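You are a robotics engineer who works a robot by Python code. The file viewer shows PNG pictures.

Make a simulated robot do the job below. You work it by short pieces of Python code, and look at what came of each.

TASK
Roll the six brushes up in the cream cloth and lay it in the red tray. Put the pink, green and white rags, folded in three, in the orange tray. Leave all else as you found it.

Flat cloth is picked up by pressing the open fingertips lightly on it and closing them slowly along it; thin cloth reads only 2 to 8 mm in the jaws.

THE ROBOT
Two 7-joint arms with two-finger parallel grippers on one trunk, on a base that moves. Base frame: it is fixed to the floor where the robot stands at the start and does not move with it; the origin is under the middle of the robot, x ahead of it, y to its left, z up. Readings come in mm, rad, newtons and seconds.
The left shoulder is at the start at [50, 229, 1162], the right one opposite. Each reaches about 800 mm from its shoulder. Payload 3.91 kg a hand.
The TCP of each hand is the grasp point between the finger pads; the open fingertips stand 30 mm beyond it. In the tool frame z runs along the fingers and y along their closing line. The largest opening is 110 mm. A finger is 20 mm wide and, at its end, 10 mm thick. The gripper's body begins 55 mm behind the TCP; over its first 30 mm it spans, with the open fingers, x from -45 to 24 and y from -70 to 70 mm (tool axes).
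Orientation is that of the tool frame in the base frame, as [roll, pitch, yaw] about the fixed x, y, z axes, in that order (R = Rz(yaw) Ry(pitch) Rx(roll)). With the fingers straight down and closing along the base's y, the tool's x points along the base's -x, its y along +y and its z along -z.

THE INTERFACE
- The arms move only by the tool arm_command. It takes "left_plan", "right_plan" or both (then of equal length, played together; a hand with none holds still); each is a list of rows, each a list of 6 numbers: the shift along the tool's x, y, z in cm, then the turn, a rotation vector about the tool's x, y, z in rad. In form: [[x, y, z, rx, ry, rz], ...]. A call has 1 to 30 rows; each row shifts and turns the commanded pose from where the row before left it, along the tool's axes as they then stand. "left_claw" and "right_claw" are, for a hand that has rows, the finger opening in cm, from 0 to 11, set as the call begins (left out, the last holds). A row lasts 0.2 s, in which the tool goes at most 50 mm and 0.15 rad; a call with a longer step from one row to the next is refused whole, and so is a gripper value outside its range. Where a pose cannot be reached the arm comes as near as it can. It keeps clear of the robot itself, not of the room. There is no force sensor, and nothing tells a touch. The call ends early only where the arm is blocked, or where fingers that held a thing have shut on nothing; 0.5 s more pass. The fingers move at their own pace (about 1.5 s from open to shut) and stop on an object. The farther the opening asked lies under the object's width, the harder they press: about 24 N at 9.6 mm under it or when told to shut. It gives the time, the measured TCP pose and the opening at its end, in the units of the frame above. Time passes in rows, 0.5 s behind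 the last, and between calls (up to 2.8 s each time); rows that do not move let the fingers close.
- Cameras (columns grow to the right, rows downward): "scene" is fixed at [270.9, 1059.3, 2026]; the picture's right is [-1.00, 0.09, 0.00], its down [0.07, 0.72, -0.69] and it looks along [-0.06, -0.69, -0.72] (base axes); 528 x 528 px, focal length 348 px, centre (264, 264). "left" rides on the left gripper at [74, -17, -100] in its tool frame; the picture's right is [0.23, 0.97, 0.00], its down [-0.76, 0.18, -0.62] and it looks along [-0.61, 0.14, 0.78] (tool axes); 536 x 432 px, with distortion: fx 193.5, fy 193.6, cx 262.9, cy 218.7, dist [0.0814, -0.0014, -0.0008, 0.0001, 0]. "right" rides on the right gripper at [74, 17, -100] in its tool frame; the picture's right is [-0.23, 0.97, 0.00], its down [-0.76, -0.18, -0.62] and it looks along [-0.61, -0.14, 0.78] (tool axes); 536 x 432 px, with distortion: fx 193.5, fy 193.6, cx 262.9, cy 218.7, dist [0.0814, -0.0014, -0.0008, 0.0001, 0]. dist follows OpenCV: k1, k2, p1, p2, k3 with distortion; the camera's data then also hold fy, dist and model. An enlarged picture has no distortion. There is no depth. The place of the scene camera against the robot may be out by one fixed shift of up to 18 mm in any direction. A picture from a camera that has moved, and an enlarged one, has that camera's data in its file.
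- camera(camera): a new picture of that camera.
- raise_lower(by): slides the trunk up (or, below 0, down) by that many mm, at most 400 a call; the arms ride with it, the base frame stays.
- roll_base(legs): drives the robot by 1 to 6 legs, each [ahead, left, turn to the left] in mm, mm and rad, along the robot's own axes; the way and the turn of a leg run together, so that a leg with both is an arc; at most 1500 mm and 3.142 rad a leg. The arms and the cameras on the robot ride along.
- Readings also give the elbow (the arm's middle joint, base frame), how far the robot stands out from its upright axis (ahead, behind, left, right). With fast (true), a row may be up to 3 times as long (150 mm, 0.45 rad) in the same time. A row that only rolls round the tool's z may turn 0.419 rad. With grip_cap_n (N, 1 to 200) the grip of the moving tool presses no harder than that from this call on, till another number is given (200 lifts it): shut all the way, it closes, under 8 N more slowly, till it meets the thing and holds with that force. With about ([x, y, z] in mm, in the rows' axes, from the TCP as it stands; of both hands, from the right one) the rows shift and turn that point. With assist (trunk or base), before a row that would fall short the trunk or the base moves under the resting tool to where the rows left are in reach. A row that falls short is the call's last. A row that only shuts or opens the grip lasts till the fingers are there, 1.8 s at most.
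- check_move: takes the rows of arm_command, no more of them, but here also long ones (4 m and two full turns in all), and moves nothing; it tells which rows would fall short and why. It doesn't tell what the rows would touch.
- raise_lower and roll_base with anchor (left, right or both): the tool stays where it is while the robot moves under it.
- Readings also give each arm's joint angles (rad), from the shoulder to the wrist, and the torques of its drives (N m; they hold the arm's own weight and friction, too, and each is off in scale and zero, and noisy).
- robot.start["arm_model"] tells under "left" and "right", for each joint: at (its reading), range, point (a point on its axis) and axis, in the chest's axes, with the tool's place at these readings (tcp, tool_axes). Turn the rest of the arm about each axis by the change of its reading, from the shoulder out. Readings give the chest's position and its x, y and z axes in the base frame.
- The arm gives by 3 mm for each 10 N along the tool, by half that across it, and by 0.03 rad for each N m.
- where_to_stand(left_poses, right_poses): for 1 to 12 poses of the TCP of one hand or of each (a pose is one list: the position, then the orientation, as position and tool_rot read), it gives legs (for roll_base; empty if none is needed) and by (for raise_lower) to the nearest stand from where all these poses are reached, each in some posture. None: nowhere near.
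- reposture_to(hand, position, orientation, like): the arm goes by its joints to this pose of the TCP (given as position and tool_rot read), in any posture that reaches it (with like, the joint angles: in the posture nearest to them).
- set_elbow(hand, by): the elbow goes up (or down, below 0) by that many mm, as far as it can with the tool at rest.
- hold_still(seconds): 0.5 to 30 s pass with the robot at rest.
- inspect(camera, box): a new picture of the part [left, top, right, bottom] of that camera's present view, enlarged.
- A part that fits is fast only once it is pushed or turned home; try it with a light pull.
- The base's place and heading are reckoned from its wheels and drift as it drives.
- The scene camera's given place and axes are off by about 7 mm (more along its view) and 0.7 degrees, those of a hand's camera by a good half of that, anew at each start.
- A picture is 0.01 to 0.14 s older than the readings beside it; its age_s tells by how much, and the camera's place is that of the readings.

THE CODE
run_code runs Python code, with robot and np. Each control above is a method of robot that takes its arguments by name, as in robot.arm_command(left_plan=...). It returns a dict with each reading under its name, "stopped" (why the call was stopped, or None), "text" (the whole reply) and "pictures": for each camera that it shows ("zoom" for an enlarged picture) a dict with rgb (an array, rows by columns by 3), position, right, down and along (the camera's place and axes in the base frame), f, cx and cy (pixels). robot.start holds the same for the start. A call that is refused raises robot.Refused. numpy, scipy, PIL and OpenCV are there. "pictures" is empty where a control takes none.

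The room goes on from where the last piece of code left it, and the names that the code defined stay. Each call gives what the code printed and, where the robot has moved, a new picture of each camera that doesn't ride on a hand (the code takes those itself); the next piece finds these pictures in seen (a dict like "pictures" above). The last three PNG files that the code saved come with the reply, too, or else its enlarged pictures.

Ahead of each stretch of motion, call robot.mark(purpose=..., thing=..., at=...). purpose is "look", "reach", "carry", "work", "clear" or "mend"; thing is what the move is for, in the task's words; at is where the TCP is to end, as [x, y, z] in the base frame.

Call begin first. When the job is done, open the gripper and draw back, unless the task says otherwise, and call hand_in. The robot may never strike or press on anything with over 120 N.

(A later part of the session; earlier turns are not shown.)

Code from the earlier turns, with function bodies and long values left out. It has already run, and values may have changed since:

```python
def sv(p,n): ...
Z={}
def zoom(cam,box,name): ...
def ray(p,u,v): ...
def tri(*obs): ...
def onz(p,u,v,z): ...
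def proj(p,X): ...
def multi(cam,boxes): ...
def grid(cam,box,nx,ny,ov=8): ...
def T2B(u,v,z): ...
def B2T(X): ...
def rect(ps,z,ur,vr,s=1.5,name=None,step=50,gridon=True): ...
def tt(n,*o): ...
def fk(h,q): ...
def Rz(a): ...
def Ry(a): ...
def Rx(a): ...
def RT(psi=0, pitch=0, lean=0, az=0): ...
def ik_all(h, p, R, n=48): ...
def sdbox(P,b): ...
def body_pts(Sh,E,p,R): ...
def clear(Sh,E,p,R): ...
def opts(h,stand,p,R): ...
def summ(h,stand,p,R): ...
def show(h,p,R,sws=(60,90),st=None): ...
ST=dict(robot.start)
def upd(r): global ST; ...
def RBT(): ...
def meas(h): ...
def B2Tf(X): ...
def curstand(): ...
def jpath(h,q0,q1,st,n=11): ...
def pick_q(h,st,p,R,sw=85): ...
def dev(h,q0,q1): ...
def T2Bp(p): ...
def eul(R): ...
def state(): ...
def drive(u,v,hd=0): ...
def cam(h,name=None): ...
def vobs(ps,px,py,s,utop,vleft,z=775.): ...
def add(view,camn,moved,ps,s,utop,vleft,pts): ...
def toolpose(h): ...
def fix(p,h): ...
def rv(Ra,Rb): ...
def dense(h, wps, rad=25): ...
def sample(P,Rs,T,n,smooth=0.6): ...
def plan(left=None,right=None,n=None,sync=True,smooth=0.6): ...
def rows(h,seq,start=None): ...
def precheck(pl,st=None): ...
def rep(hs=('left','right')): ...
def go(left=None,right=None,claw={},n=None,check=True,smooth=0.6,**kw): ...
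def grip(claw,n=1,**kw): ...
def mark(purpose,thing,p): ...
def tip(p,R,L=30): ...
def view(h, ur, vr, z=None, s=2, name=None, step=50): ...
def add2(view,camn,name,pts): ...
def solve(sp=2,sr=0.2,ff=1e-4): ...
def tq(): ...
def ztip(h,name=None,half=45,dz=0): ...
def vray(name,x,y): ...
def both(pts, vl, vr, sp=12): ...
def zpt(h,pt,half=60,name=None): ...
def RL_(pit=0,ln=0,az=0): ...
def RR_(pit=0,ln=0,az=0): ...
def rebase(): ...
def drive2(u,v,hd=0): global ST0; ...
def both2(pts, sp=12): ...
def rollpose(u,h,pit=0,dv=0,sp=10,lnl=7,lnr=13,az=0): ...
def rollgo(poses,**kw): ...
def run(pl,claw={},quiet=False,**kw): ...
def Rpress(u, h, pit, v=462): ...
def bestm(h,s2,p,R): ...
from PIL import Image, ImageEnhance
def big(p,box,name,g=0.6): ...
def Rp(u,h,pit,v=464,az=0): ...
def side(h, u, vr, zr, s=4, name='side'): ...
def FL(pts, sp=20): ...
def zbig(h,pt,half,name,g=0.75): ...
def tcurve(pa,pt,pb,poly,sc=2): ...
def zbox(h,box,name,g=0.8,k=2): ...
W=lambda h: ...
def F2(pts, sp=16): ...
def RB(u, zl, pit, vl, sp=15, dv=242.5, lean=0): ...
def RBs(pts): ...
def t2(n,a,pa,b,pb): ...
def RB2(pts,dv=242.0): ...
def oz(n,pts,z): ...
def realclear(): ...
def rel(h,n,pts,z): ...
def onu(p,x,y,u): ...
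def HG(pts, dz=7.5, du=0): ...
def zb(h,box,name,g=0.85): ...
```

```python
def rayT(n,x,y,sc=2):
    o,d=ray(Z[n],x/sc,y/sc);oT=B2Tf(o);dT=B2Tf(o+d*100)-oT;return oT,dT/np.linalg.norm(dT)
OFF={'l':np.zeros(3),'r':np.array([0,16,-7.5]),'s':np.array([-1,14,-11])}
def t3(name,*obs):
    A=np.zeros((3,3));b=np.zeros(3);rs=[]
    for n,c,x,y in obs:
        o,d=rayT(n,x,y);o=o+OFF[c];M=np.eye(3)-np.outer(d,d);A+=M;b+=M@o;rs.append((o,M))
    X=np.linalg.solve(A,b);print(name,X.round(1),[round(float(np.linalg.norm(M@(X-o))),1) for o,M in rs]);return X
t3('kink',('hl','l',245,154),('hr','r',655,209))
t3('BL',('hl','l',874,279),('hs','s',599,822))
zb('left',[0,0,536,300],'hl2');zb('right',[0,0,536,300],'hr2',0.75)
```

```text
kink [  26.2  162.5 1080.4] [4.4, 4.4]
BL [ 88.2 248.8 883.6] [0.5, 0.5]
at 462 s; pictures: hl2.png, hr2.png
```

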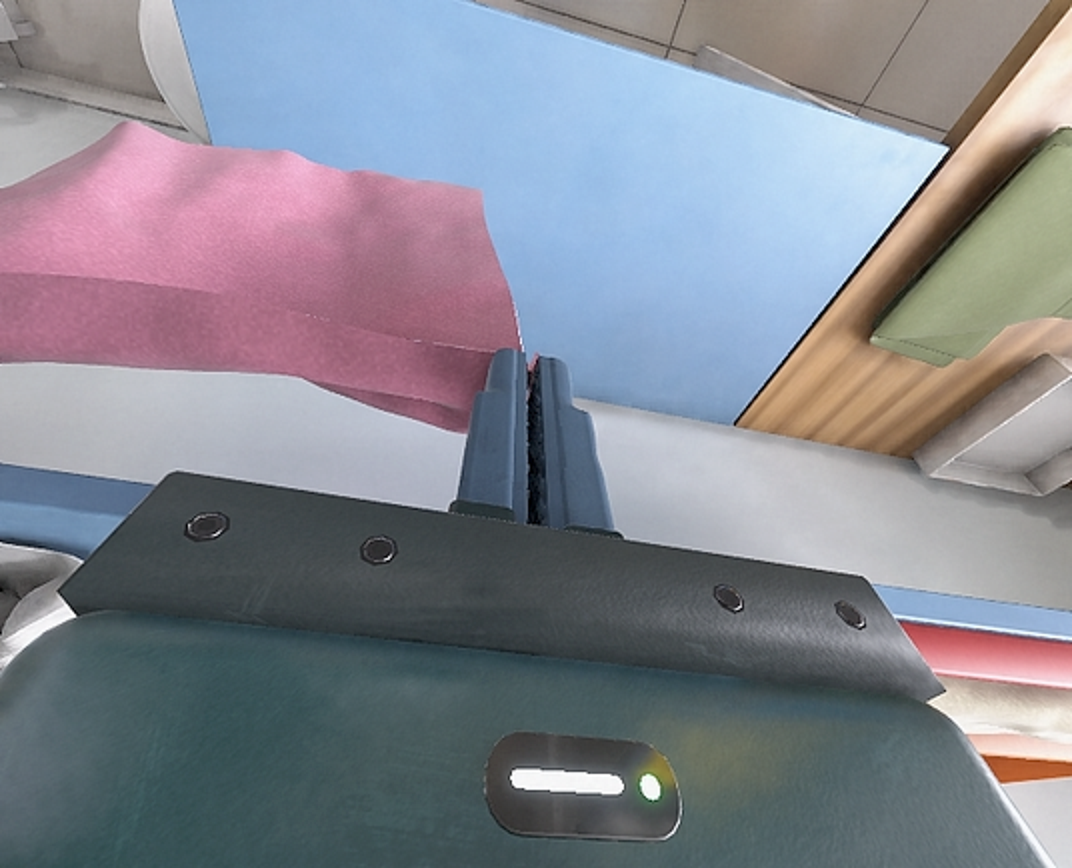

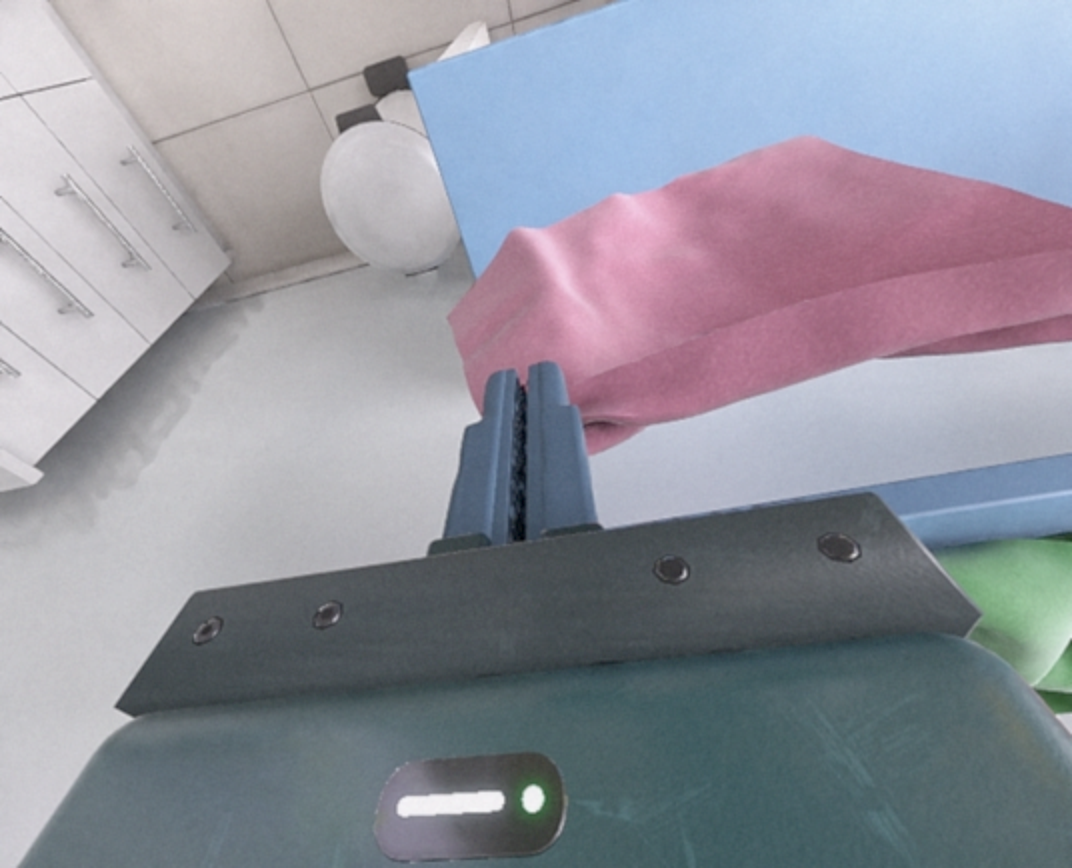

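```python
t3('BL',('hl','l',874,279),('hs','s',599,822),('hr','r',655,209))
t3('BL2',('hl','l',874,279),('hr','r',655,209))
t3('k1',('hl','l',245,154),('hr','r',200,351))
t3('k1b',('hl','l',235,155),('hr','r',95,490))
t3('k2',('hl','l',527,206),('hr','r',358,298))
t3('k3',('hl','l',665,239),('hr','r',460,271))
for z in (880,860):
  print([ (lambda o,d:(o+d*(z+7.5-o[2])/d[2]+OFF['r']).round())(*rayT('hr',x,y)) for x,y in [(95,490),(200,351),(358,298),(460,271),(655,209)]])
```

```text
BL [ 84.9 253.8 891.6] [4.4, 4.1, 5.5]
BL2 [ 78.1 250.1 907.1] [2.0, 2.0]
k1 [ 74.3  68.8 948.8] [2.4, 2.4]
k1b [124.9   2.1 883.2] [24.1, 24.1]
k2 [ 80.  133.5 916.8] [2.1, 2.1]
k3 [ 82.3 176.1 908.1] [2.0, 2.0]
[array([152., -10., 880.]), array([ 96.,  64., 880.]), array([ 90., 139., 880.]), array([ 89., 184., 880.]), array([ 85., 264., 880.])]
[array([163., -15., 860.]), array([103.,  62., 860.]), array([ 97., 142., 860.]), array([ 96., 189., 860.]), array([ 91., 274., 860.])]
at 462 s; pictures: none, as the robot has not moved
```

```python
zbig('scene',[85,70,1090],14,'hs2',0.7); zbig('right',[85,75,1105],30,'hr3',0.65); zb('left',[0,60,120,200],'hl3')
```

```text
at 462 s; pictures: hs2.png, hr3.png, hl3.png
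```

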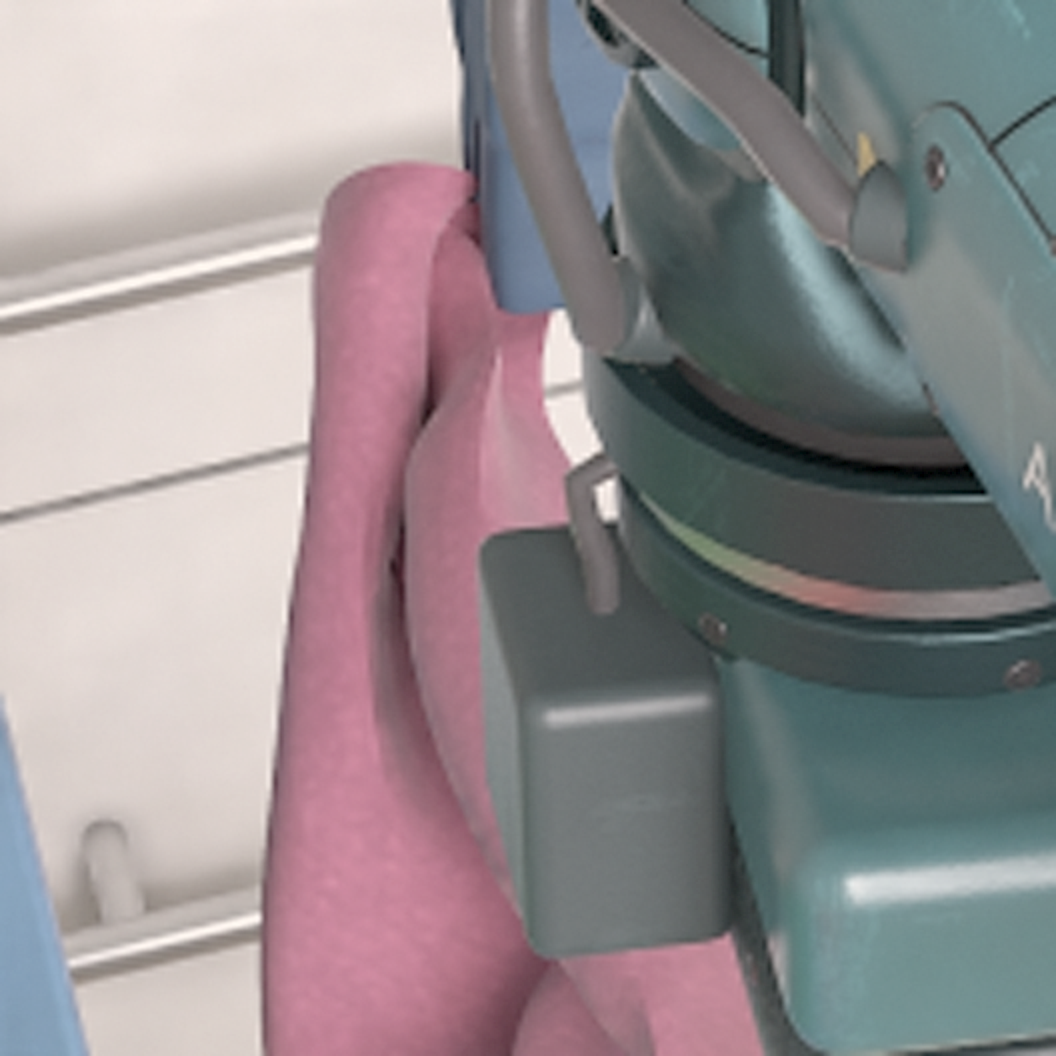

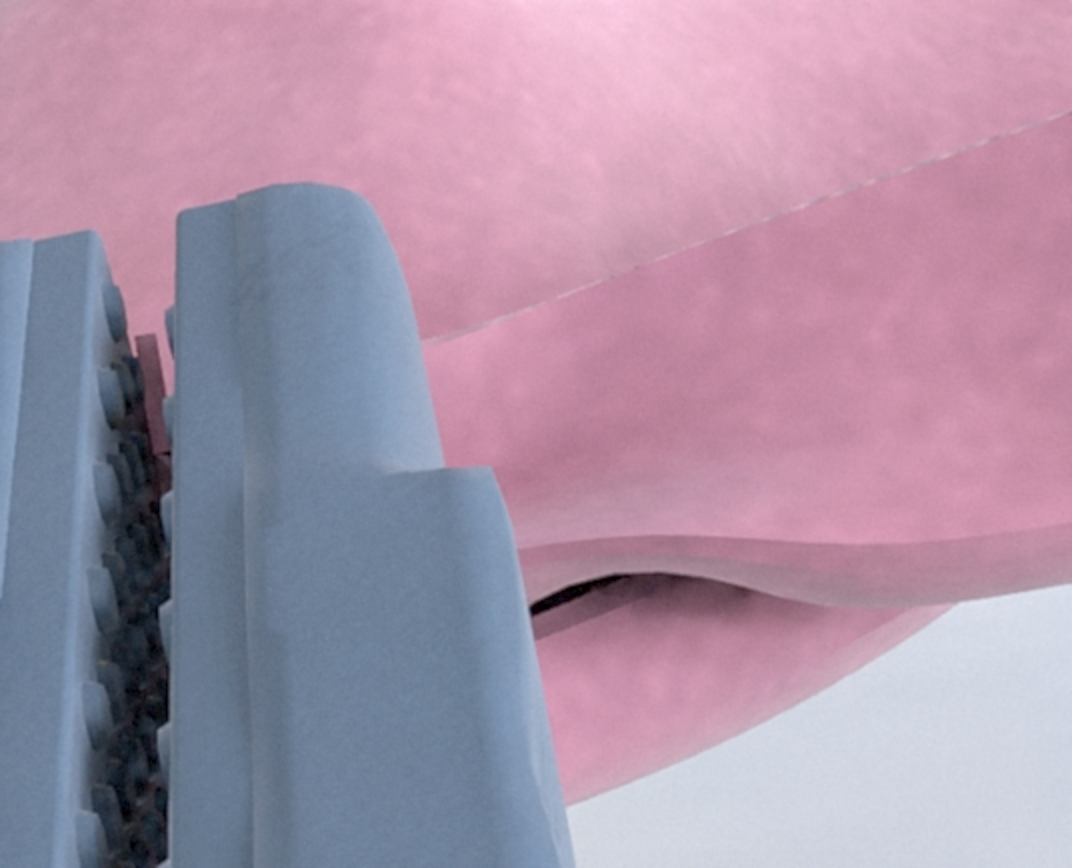

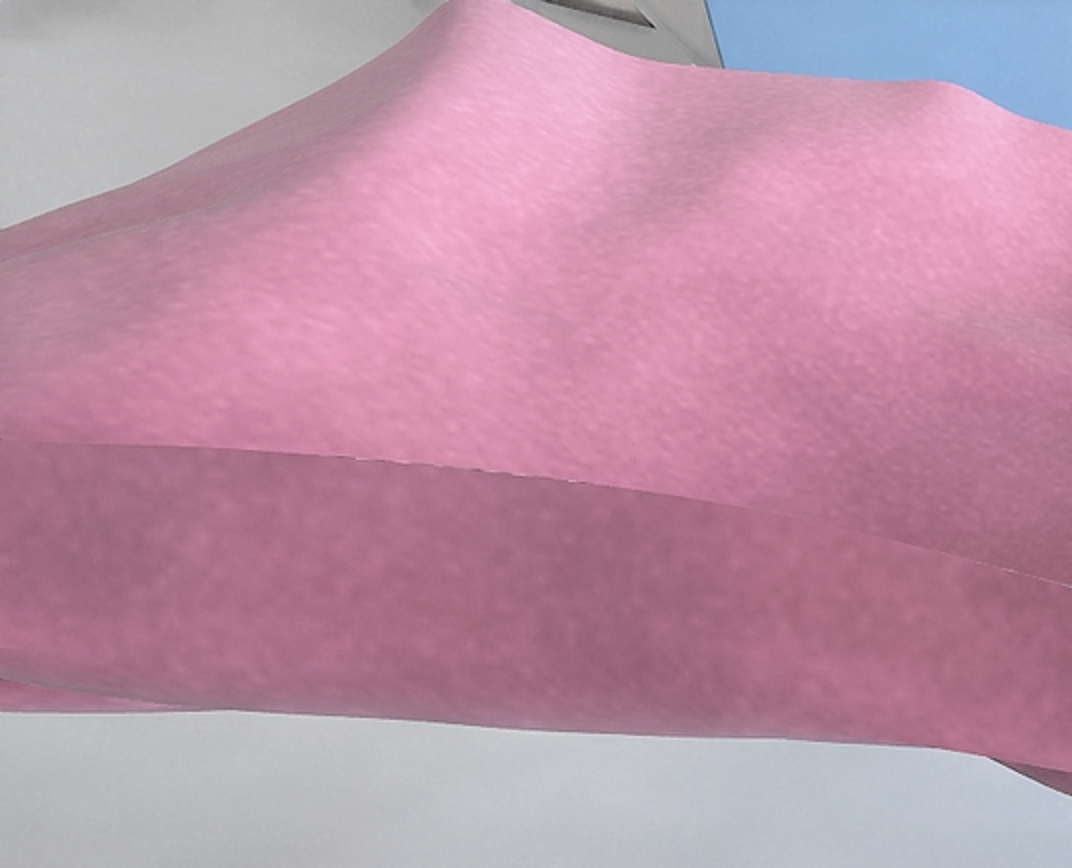

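```python
mark('mend','pink rag',[62,90,790])
pl=HG([(88,180,985,222,18,30),(140,190,880,222,30,22),(150,192,862,222,30,14),(80,192,778,220,10,18),(62,192,756,214,2,8)])
r=go(**pl)
realclear()
zb('left',[0,60,330,300],'hl');zb('right',[190,60,536,300],'hr',0.75);zbig('scene',[100,170,760],40,'hs')
```

```text
left 20 rows; min clearance (39, 'shelf', 2, 90) min margin 0.32 end q [ 0.96  0.6  -1.76  1.61  0.95 -1.09  1.22]
right 20 rows; min clearance (39, 'shelf', 2, 85) min margin 0.34 end q [ 1.    0.37 -1.79  1.52  0.97 -1.15  1.35]
 t466.3 left [ 58.3 299.2 785.9] err [-2.6  0.2 -0.1] [0.3 0.2 0. ] w 2.7 q [ 1.05  0.58 -1.9   1.6   1.   -1.01  1.28] Ez 1142 zc 1281
 t466.3 right [ 59.9  84.6 792.6] err [-1.  -0.4 -0.9] [0.  0.1 0. ] w 2.4 q [ 0.98  0.37 -1.78  1.51  0.96 -1.15  1.34] Ez 1112 zc 1281
left (np.float64(89.73753843369423), 'table') [ -42.  531. 1142.]
right (np.float64(90.53843335699142), 'shelf') [ -28. -175. 1112.]
at 466 s; pictures: scene, hl.png, hr.png, hs.png
```

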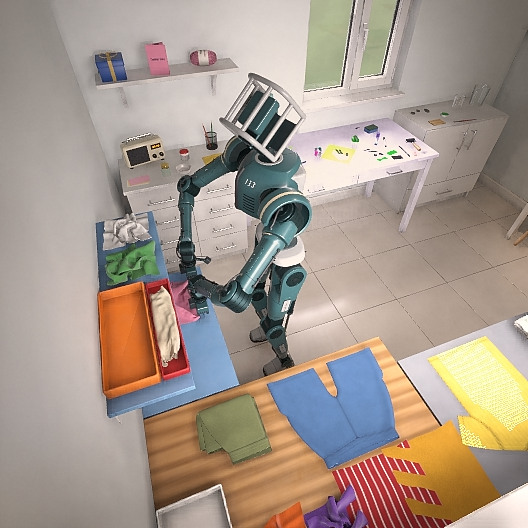

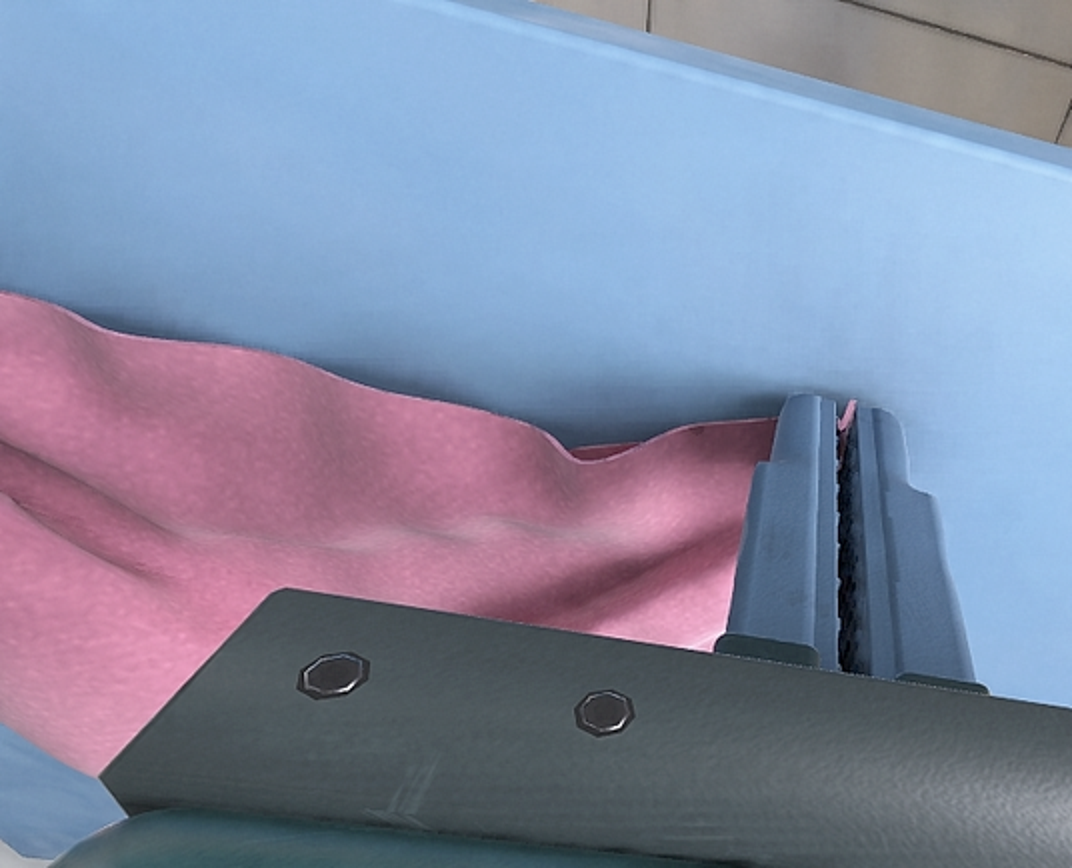

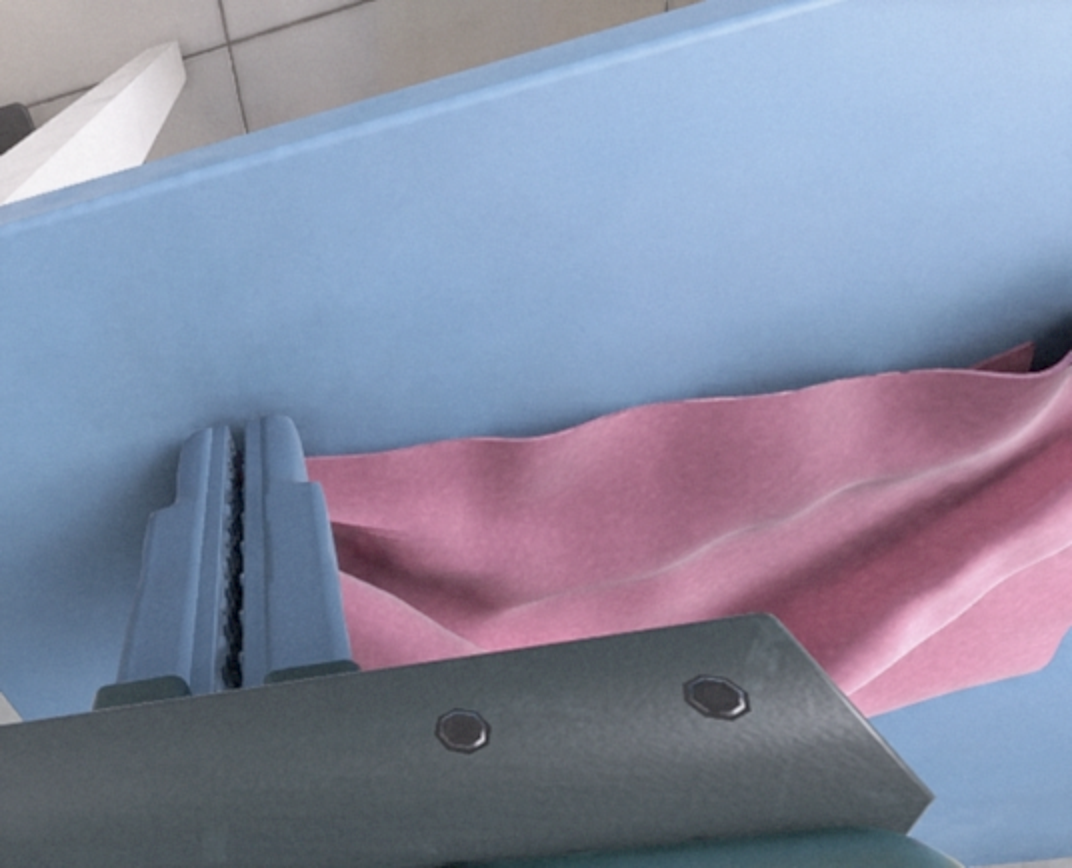

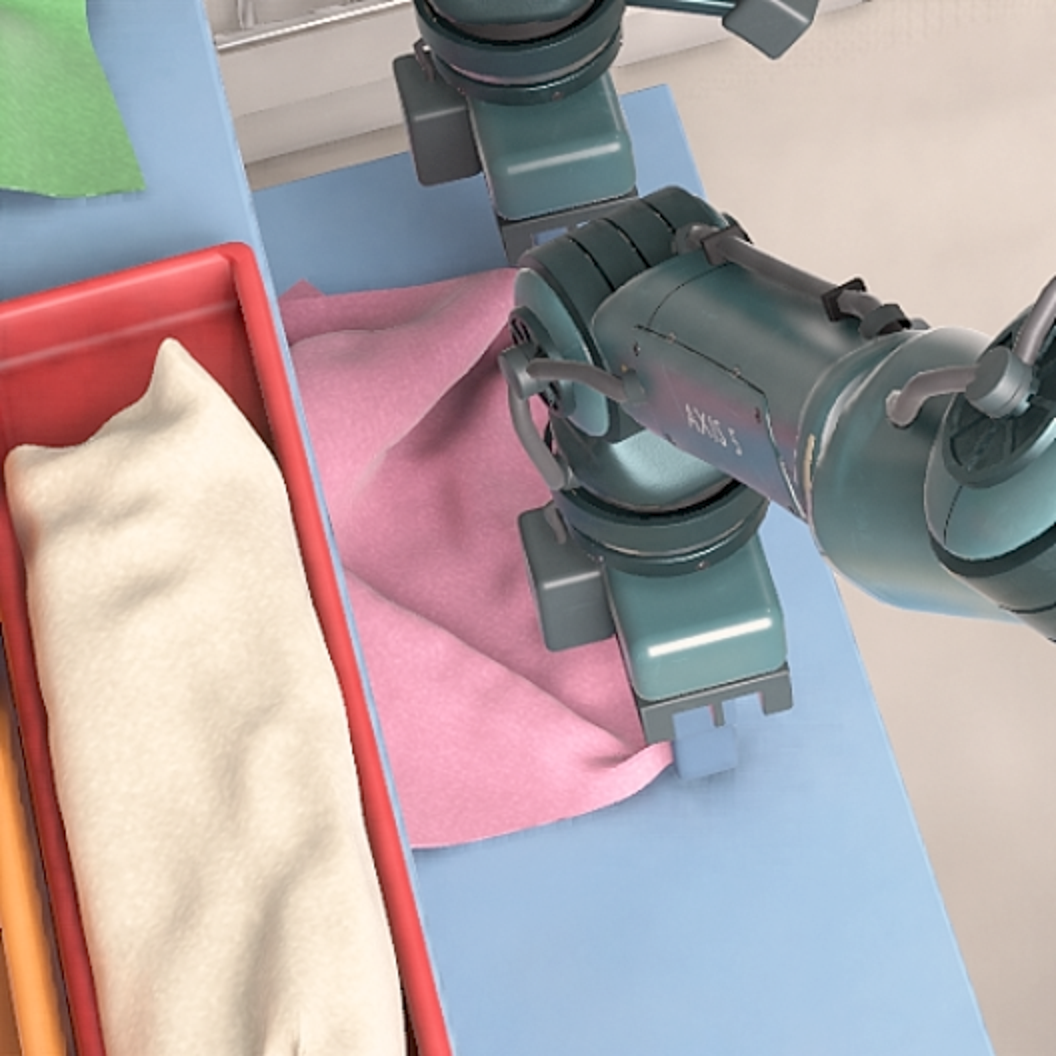

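```python
RV=RT(0,2)
r=go(right=[tip([62,85,757.6],RV)+(4,)],check=False,quiet=True)
r=go(right=[tip([62,85,757.6],RV)],claw={'right':28},n=2,check=False)
zbig('right',[75,88,768],40,'pr4',0.75)
r=go(left=[tip([42,297,756],RV)+(5,)],right=[tip([40,85,757.6],RV)+(5,)],check=False)
tq()
zbig('right',[55,88,768],40,'pr5',0.75);zbig('scene',[80,90,760],20,'hs')
```

```text
t468.0 right [ 60.7  84.7 789.4] err [-0.3 -0.3  1.8] [ 0.1 -0.3  0. ] w 28.2 q [ 0.97  0.37 -1.78  1.5   0.95 -1.14  1.34] Ez 1110 zc 1281
 t470.0 left [ 39.  298.2 786.3] err [-1.9  1.2  0.3] [0.3 0.1 0. ] w 2.7 q [ 1.03  0.6  -1.91  1.67  0.95 -1.03  1.33] Ez 1140 zc 1281
 t470.0 right [ 39.2  85.7 789.8] err [0.3 0.7 2.2] [ 0.4 -0.4  0. ] w 28.6 q [ 0.95  0.39 -1.79  1.58  0.9  -1.16  1.4 ] Ez 1107 zc 1281
  tq {'left': [10.4, 1.49, 5.05, 2.67, 0.07, -0.22, -0.07], 'right': [10.13, 0.11, 1.61, 3.81, 0.12, -0.22, 0.04]}
at 470 s; pictures: scene, pr4.png, pr5.png, hs.png
```

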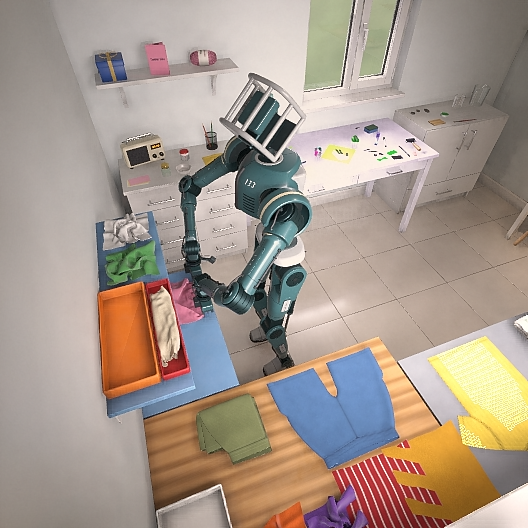

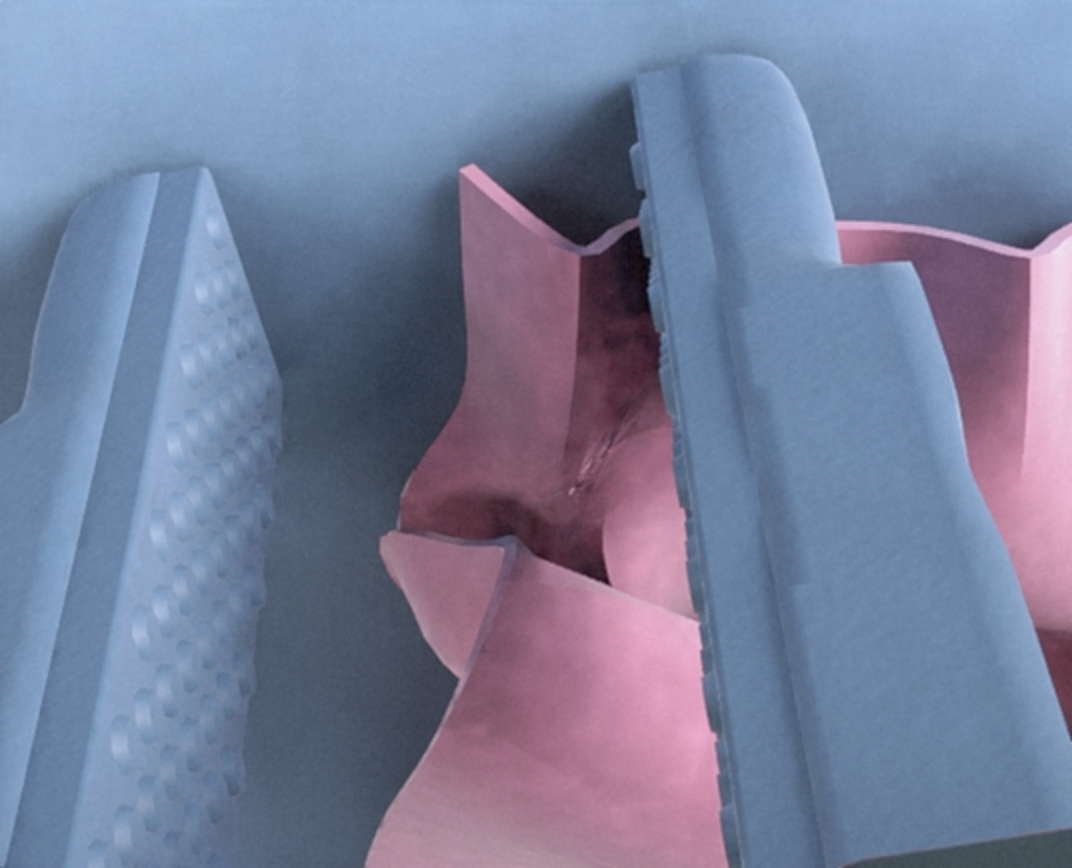

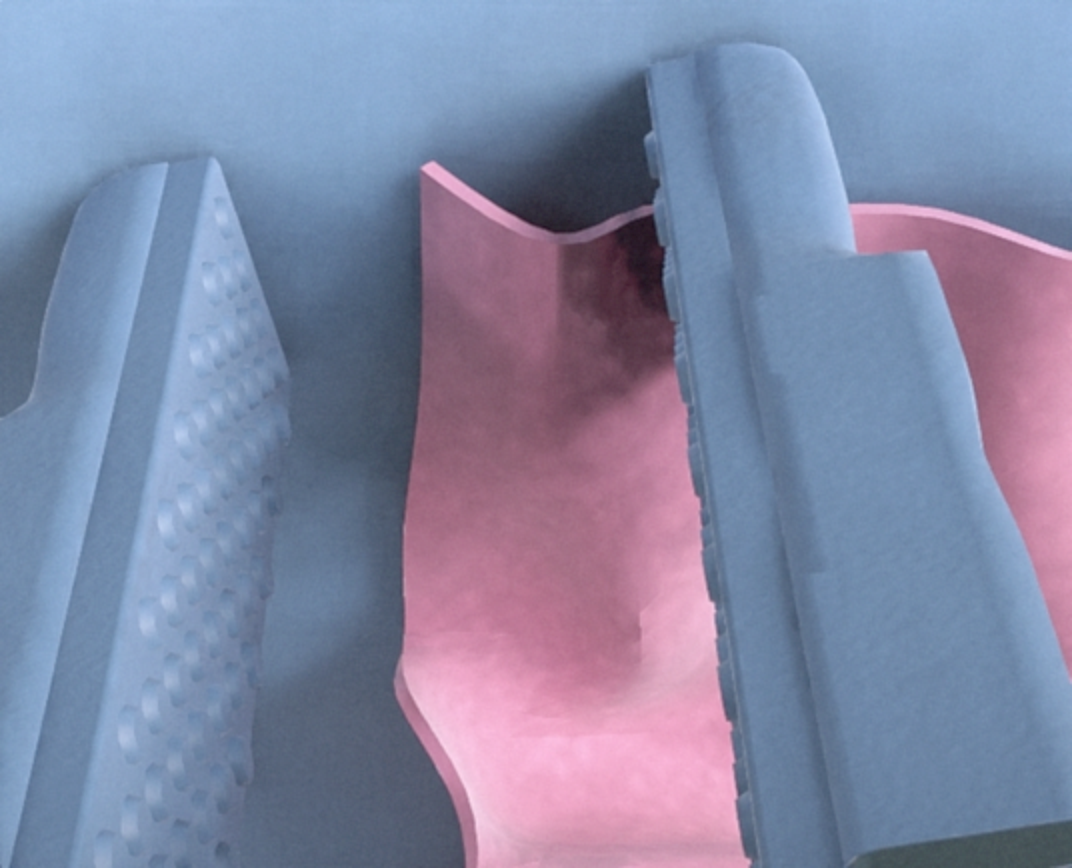

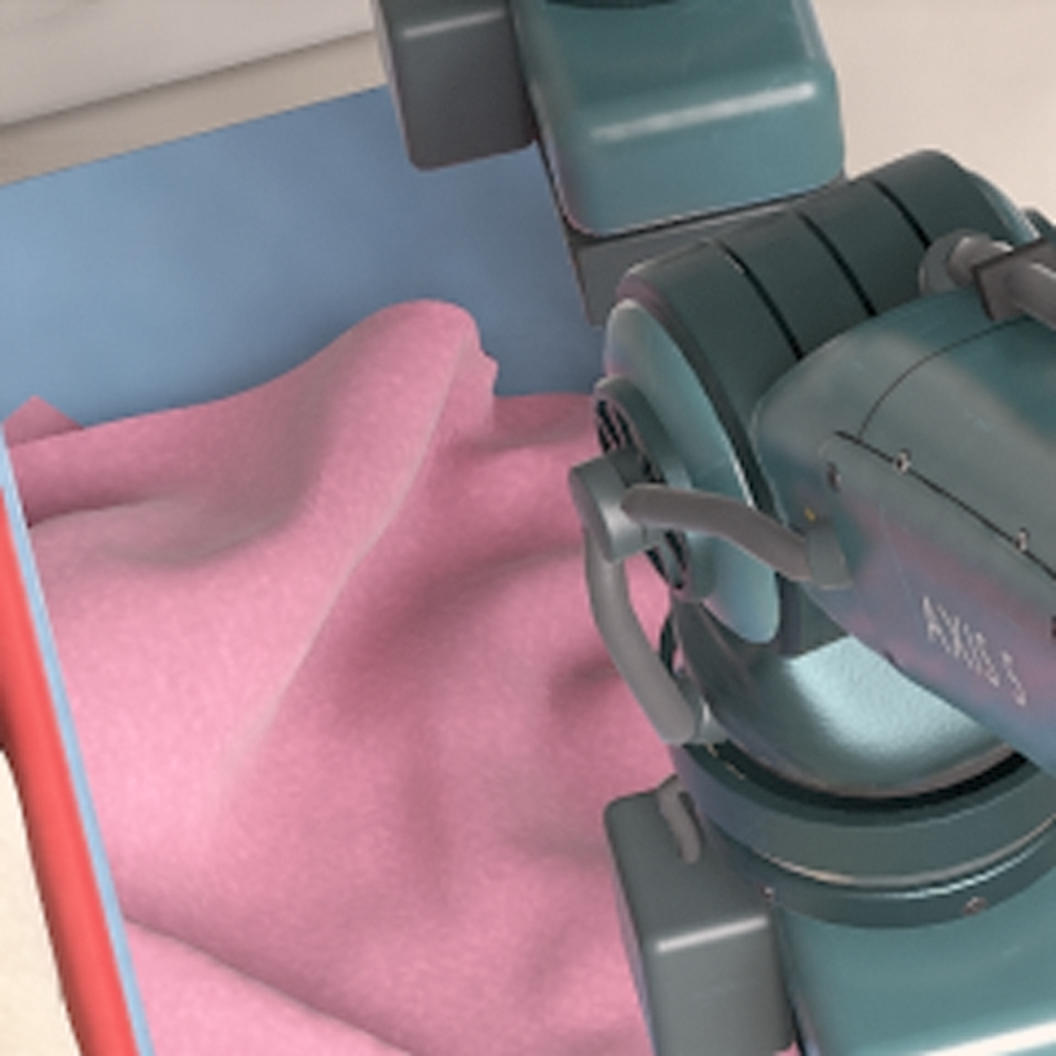

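```python
r=go(right=[tip([40,86.5,757.6],RV)],claw={'right':0},n=8,grip_cap_n=7,check=False)
if not r['stopped']: r=grip({'right':0},n=1,grip_cap_n=200)
zbig('right',[50,88,768],35,'pr5',0.7)
```

```text
t473.4 right [ 38.4  87.1 789.8] err [-0.6  0.6  2.2] [ 0.1 -0.2  0.3] w 2.7 q [ 0.95  0.38 -1.79  1.57  0.9  -1.17  1.4 ] Ez 1106 zc 1281
 t473.7 right [ 38.4  87.1 789.8] err [-0.6  0.6  2.2] [-0.  -0.2  0.3] w 2.7 q [ 0.95  0.38 -1.79  1.57  0.9  -1.17  1.4 ] Ez 1106 zc 1281
at 474 s; pictures: scene, pr5.png
```

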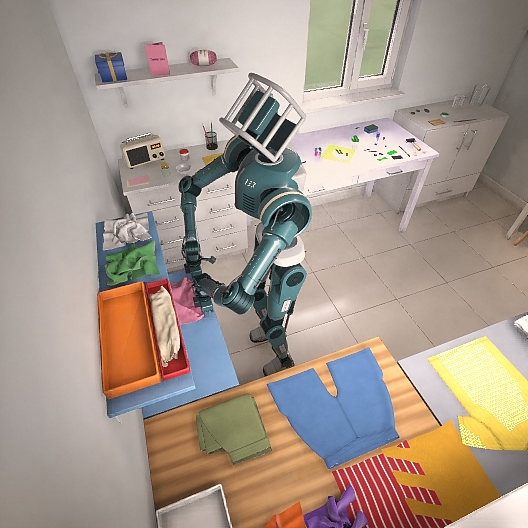

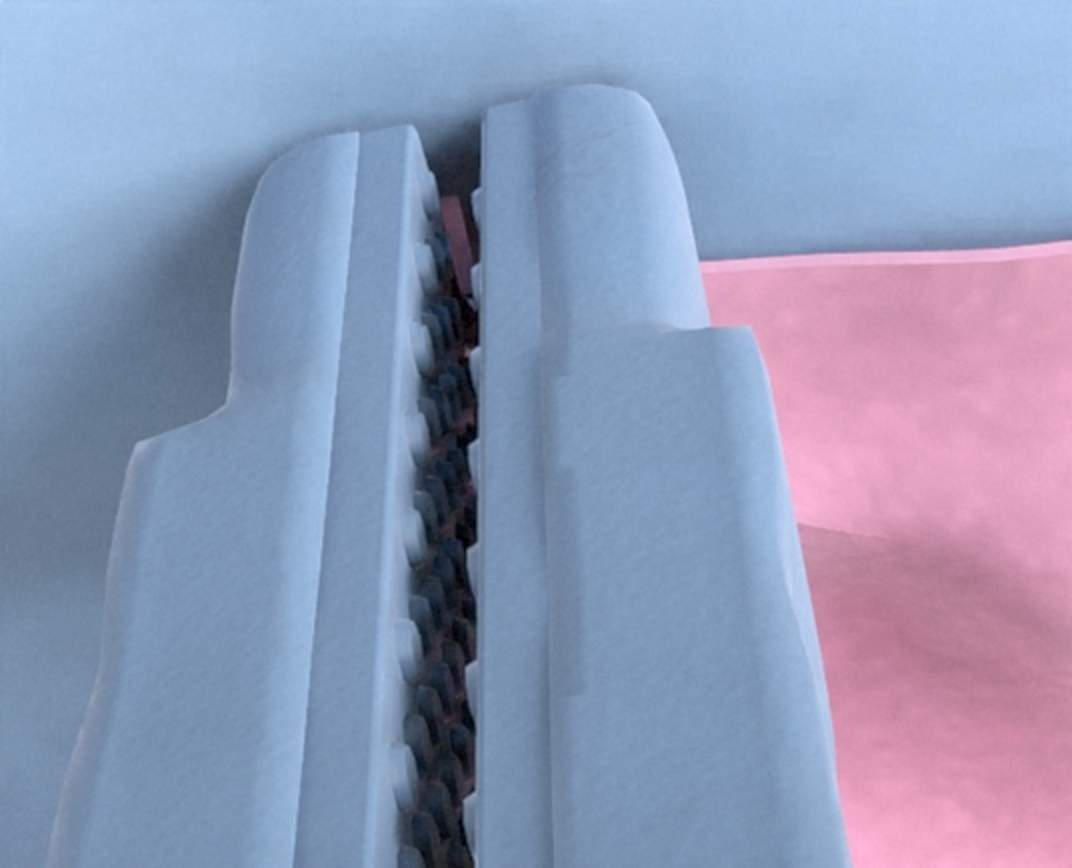

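```python
mark('carry','pink rag',[60,415,1460])
pl=HG([(48,194,790,216,4,16),(62,205,900,220,8,30),(66,235,1100,222,8,36),(62,275,1300,222,16,36),(62,304,1440,222,26,28)])
r=go(**pl)
tq()
zb('left',[0,20,290,250],'hl');zb('right',[200,20,536,250],'hr',0.75);zbig('scene',[75,310,1330],55,'hs')
```

```text
left 23 rows; min clearance (46, 'shelf', 10, 95) min margin 0.16 end q [ 2.81  0.9  -1.92  1.71  2.08 -1.78  0.78]
right 23 rows; min clearance (46, 'shelf', 9, 85) min margin 0.00 end q [ 2.32  0.02 -1.22  1.28  1.77 -1.99  1.35]
 t478.8 left [  51.   411.9 1466.9] err [ 2.2 -3.1 -0.1] [ 0.2  0.4 -0.3] w 2.7 q [ 2.56  0.91 -1.59  1.7   1.97 -1.93  0.85] Ez 1453 zc 1281
 t478.8 right [  47.5  191.6 1473.2] err [-1.4 -1.4 -1.3] [-0.2  0.1  0.2] w 2.7 q [ 2.48  0.07 -1.45  1.29  1.98 -1.83  1.3 ] Ez 1527 zc 1281
  tq {'left': [6.19, -4.22, 4.17, -3.14, -0.42, 0.21, 0.01], 'right': [10.97, 3.39, 2.38, -5.02, -0.45, 0.16, 0.07]}
at 480 s; pictures: scene, hl.png, hr.png, hs.png
```

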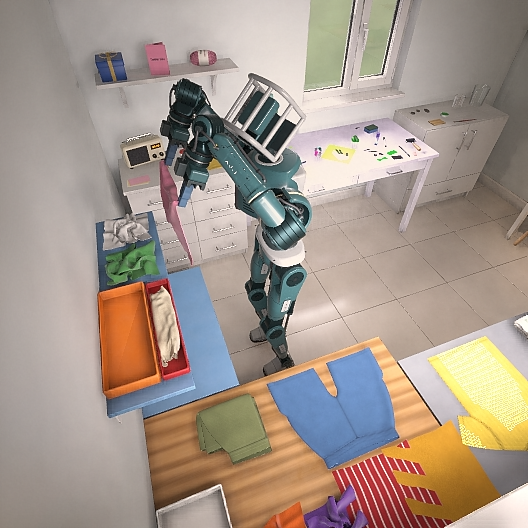

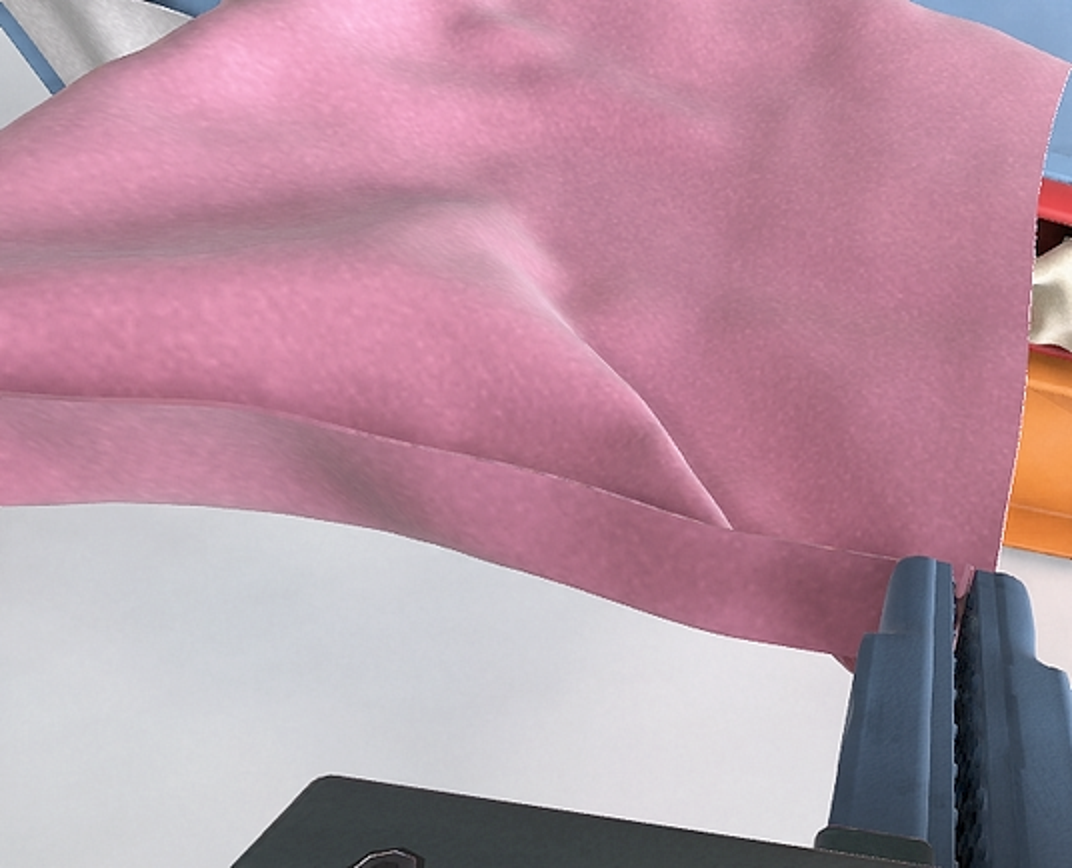

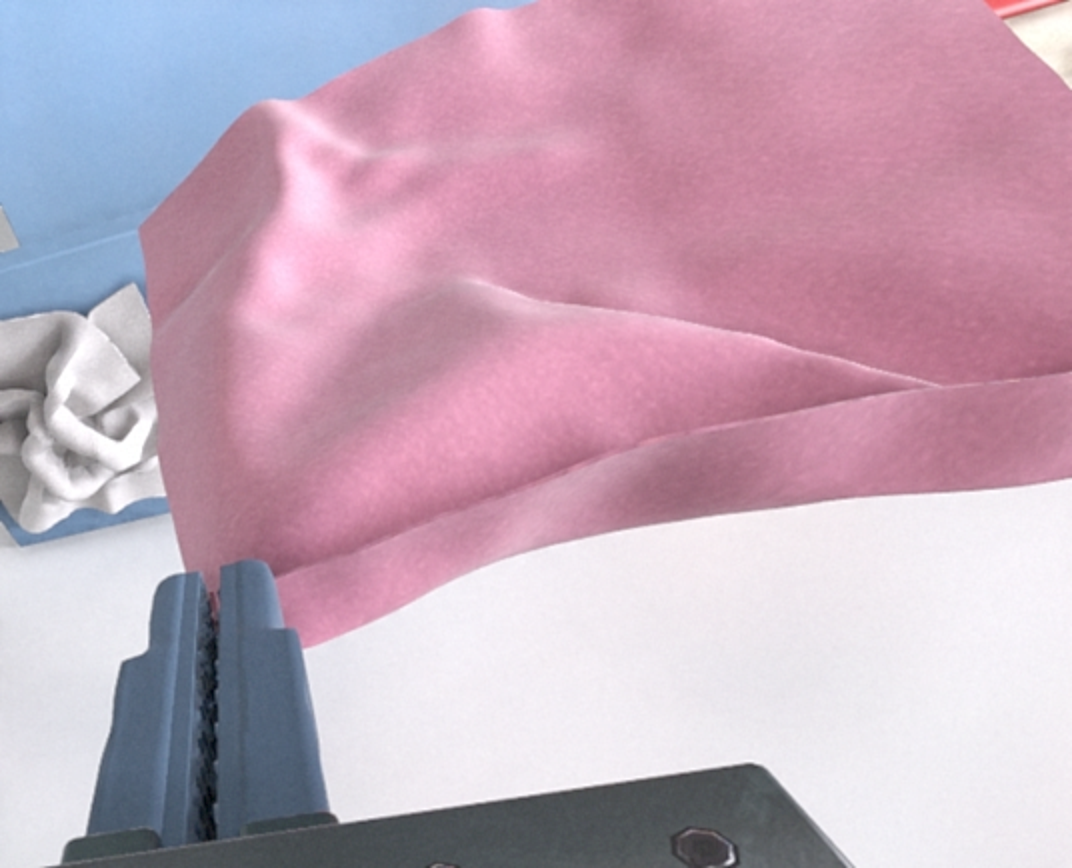

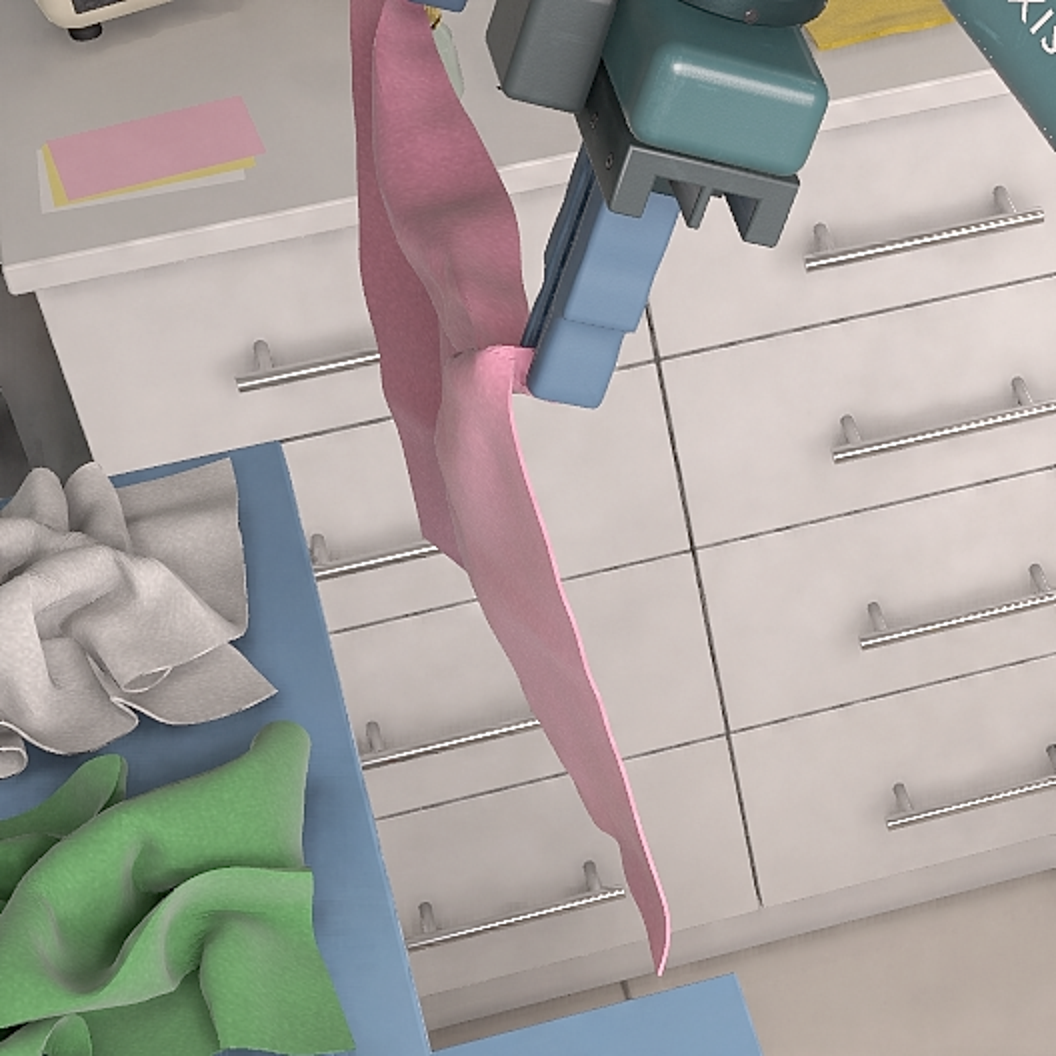

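```python
zb('left',[0,0,340,274],'hl2');zb('right',[196,0,536,274],'hr2',0.75)
t3('BR',('hr','r',139,228),('hs','s',422,540))
```

```text
BR [ 105.3  182.  1215.1] [2.0, 2.0]
at 480 s; pictures: hl2.png, hr2.png
```

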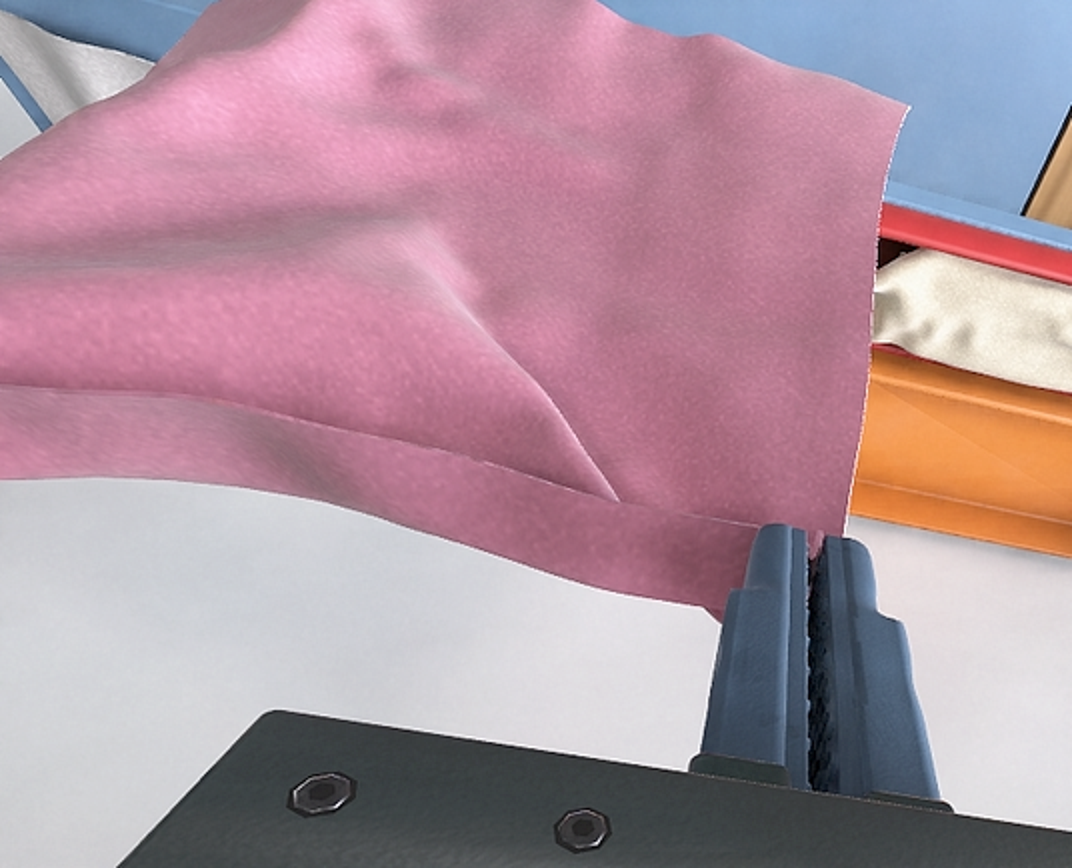

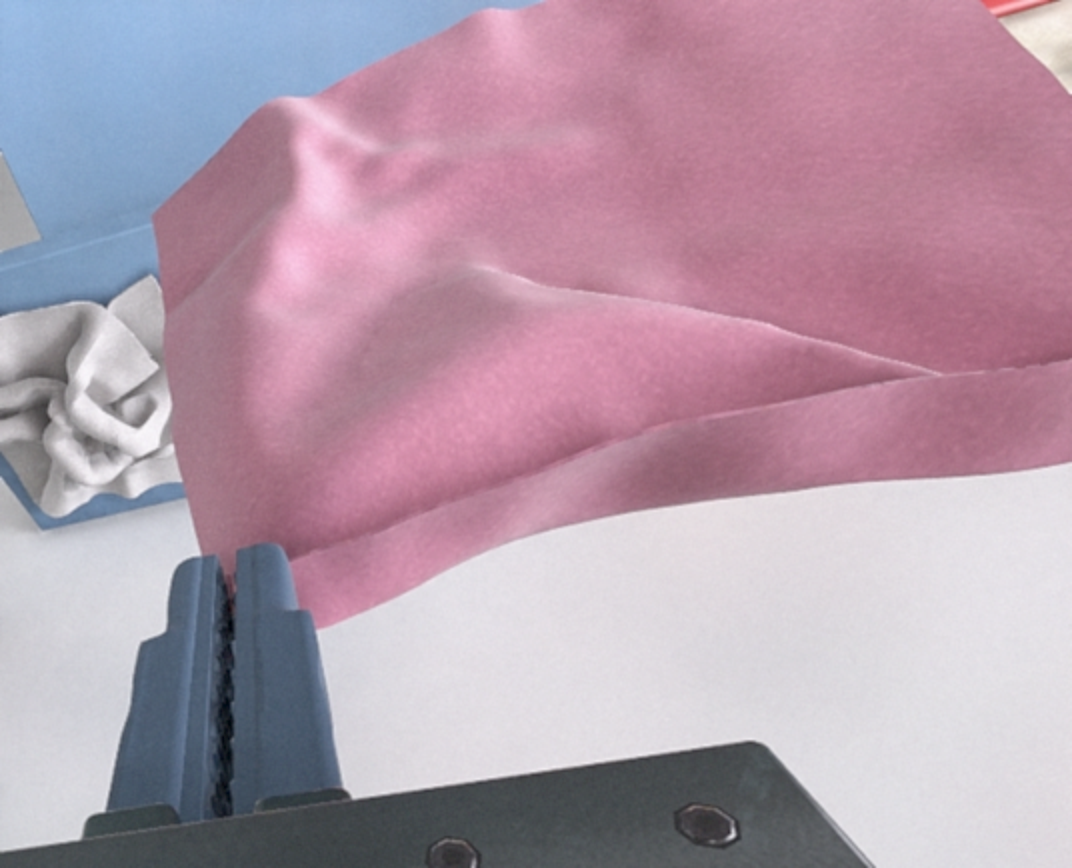

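```python
t3('BL',('hl2','l',911,104),('hs','s',660,975))
t3('BL',('hl','l',1072,66),('hs','s',660,975))
t3('kink',('hl2','l',705,35),('hs','s',603,828))
mark('carry','pink rag',[110,675,1467])
t0=ST['clock'];drive2(-262,408,0);print(ST['clock']-t0)
cam('left','cl');cam('right','cr')
```

```text
BL [  70.1  433.6 1217.7] [0.5, 0.5]
BL [  70.9  432.6 1217.4] [1.5, 1.5]
kink [  72.6  353.6 1211.8] [0.9, 0.9]
stand [-257.   404.9   -0.1 1280.5] None
 t482.7 left [ 117.1  666.9 1467.3] err [ 1.9 -3.1  0.5] [ 0.2  0.4 -0.3] w 2.7 q [ 2.56  0.91 -1.59  1.7   1.97 -1.93  0.85] Ez 1453 zc 1280
 t482.7 right [ 112.7  446.8 1473.2] err [-1.4 -1.2 -1.1] [-0.1  0.1  0.1] w 2.7 q [ 2.48  0.07 -1.45  1.28  1.98 -1.83  1.3 ] Ez 1527 zc 1280
3.8999999999999773
at 483 s; pictures: scene, cl.png, cr.png
```

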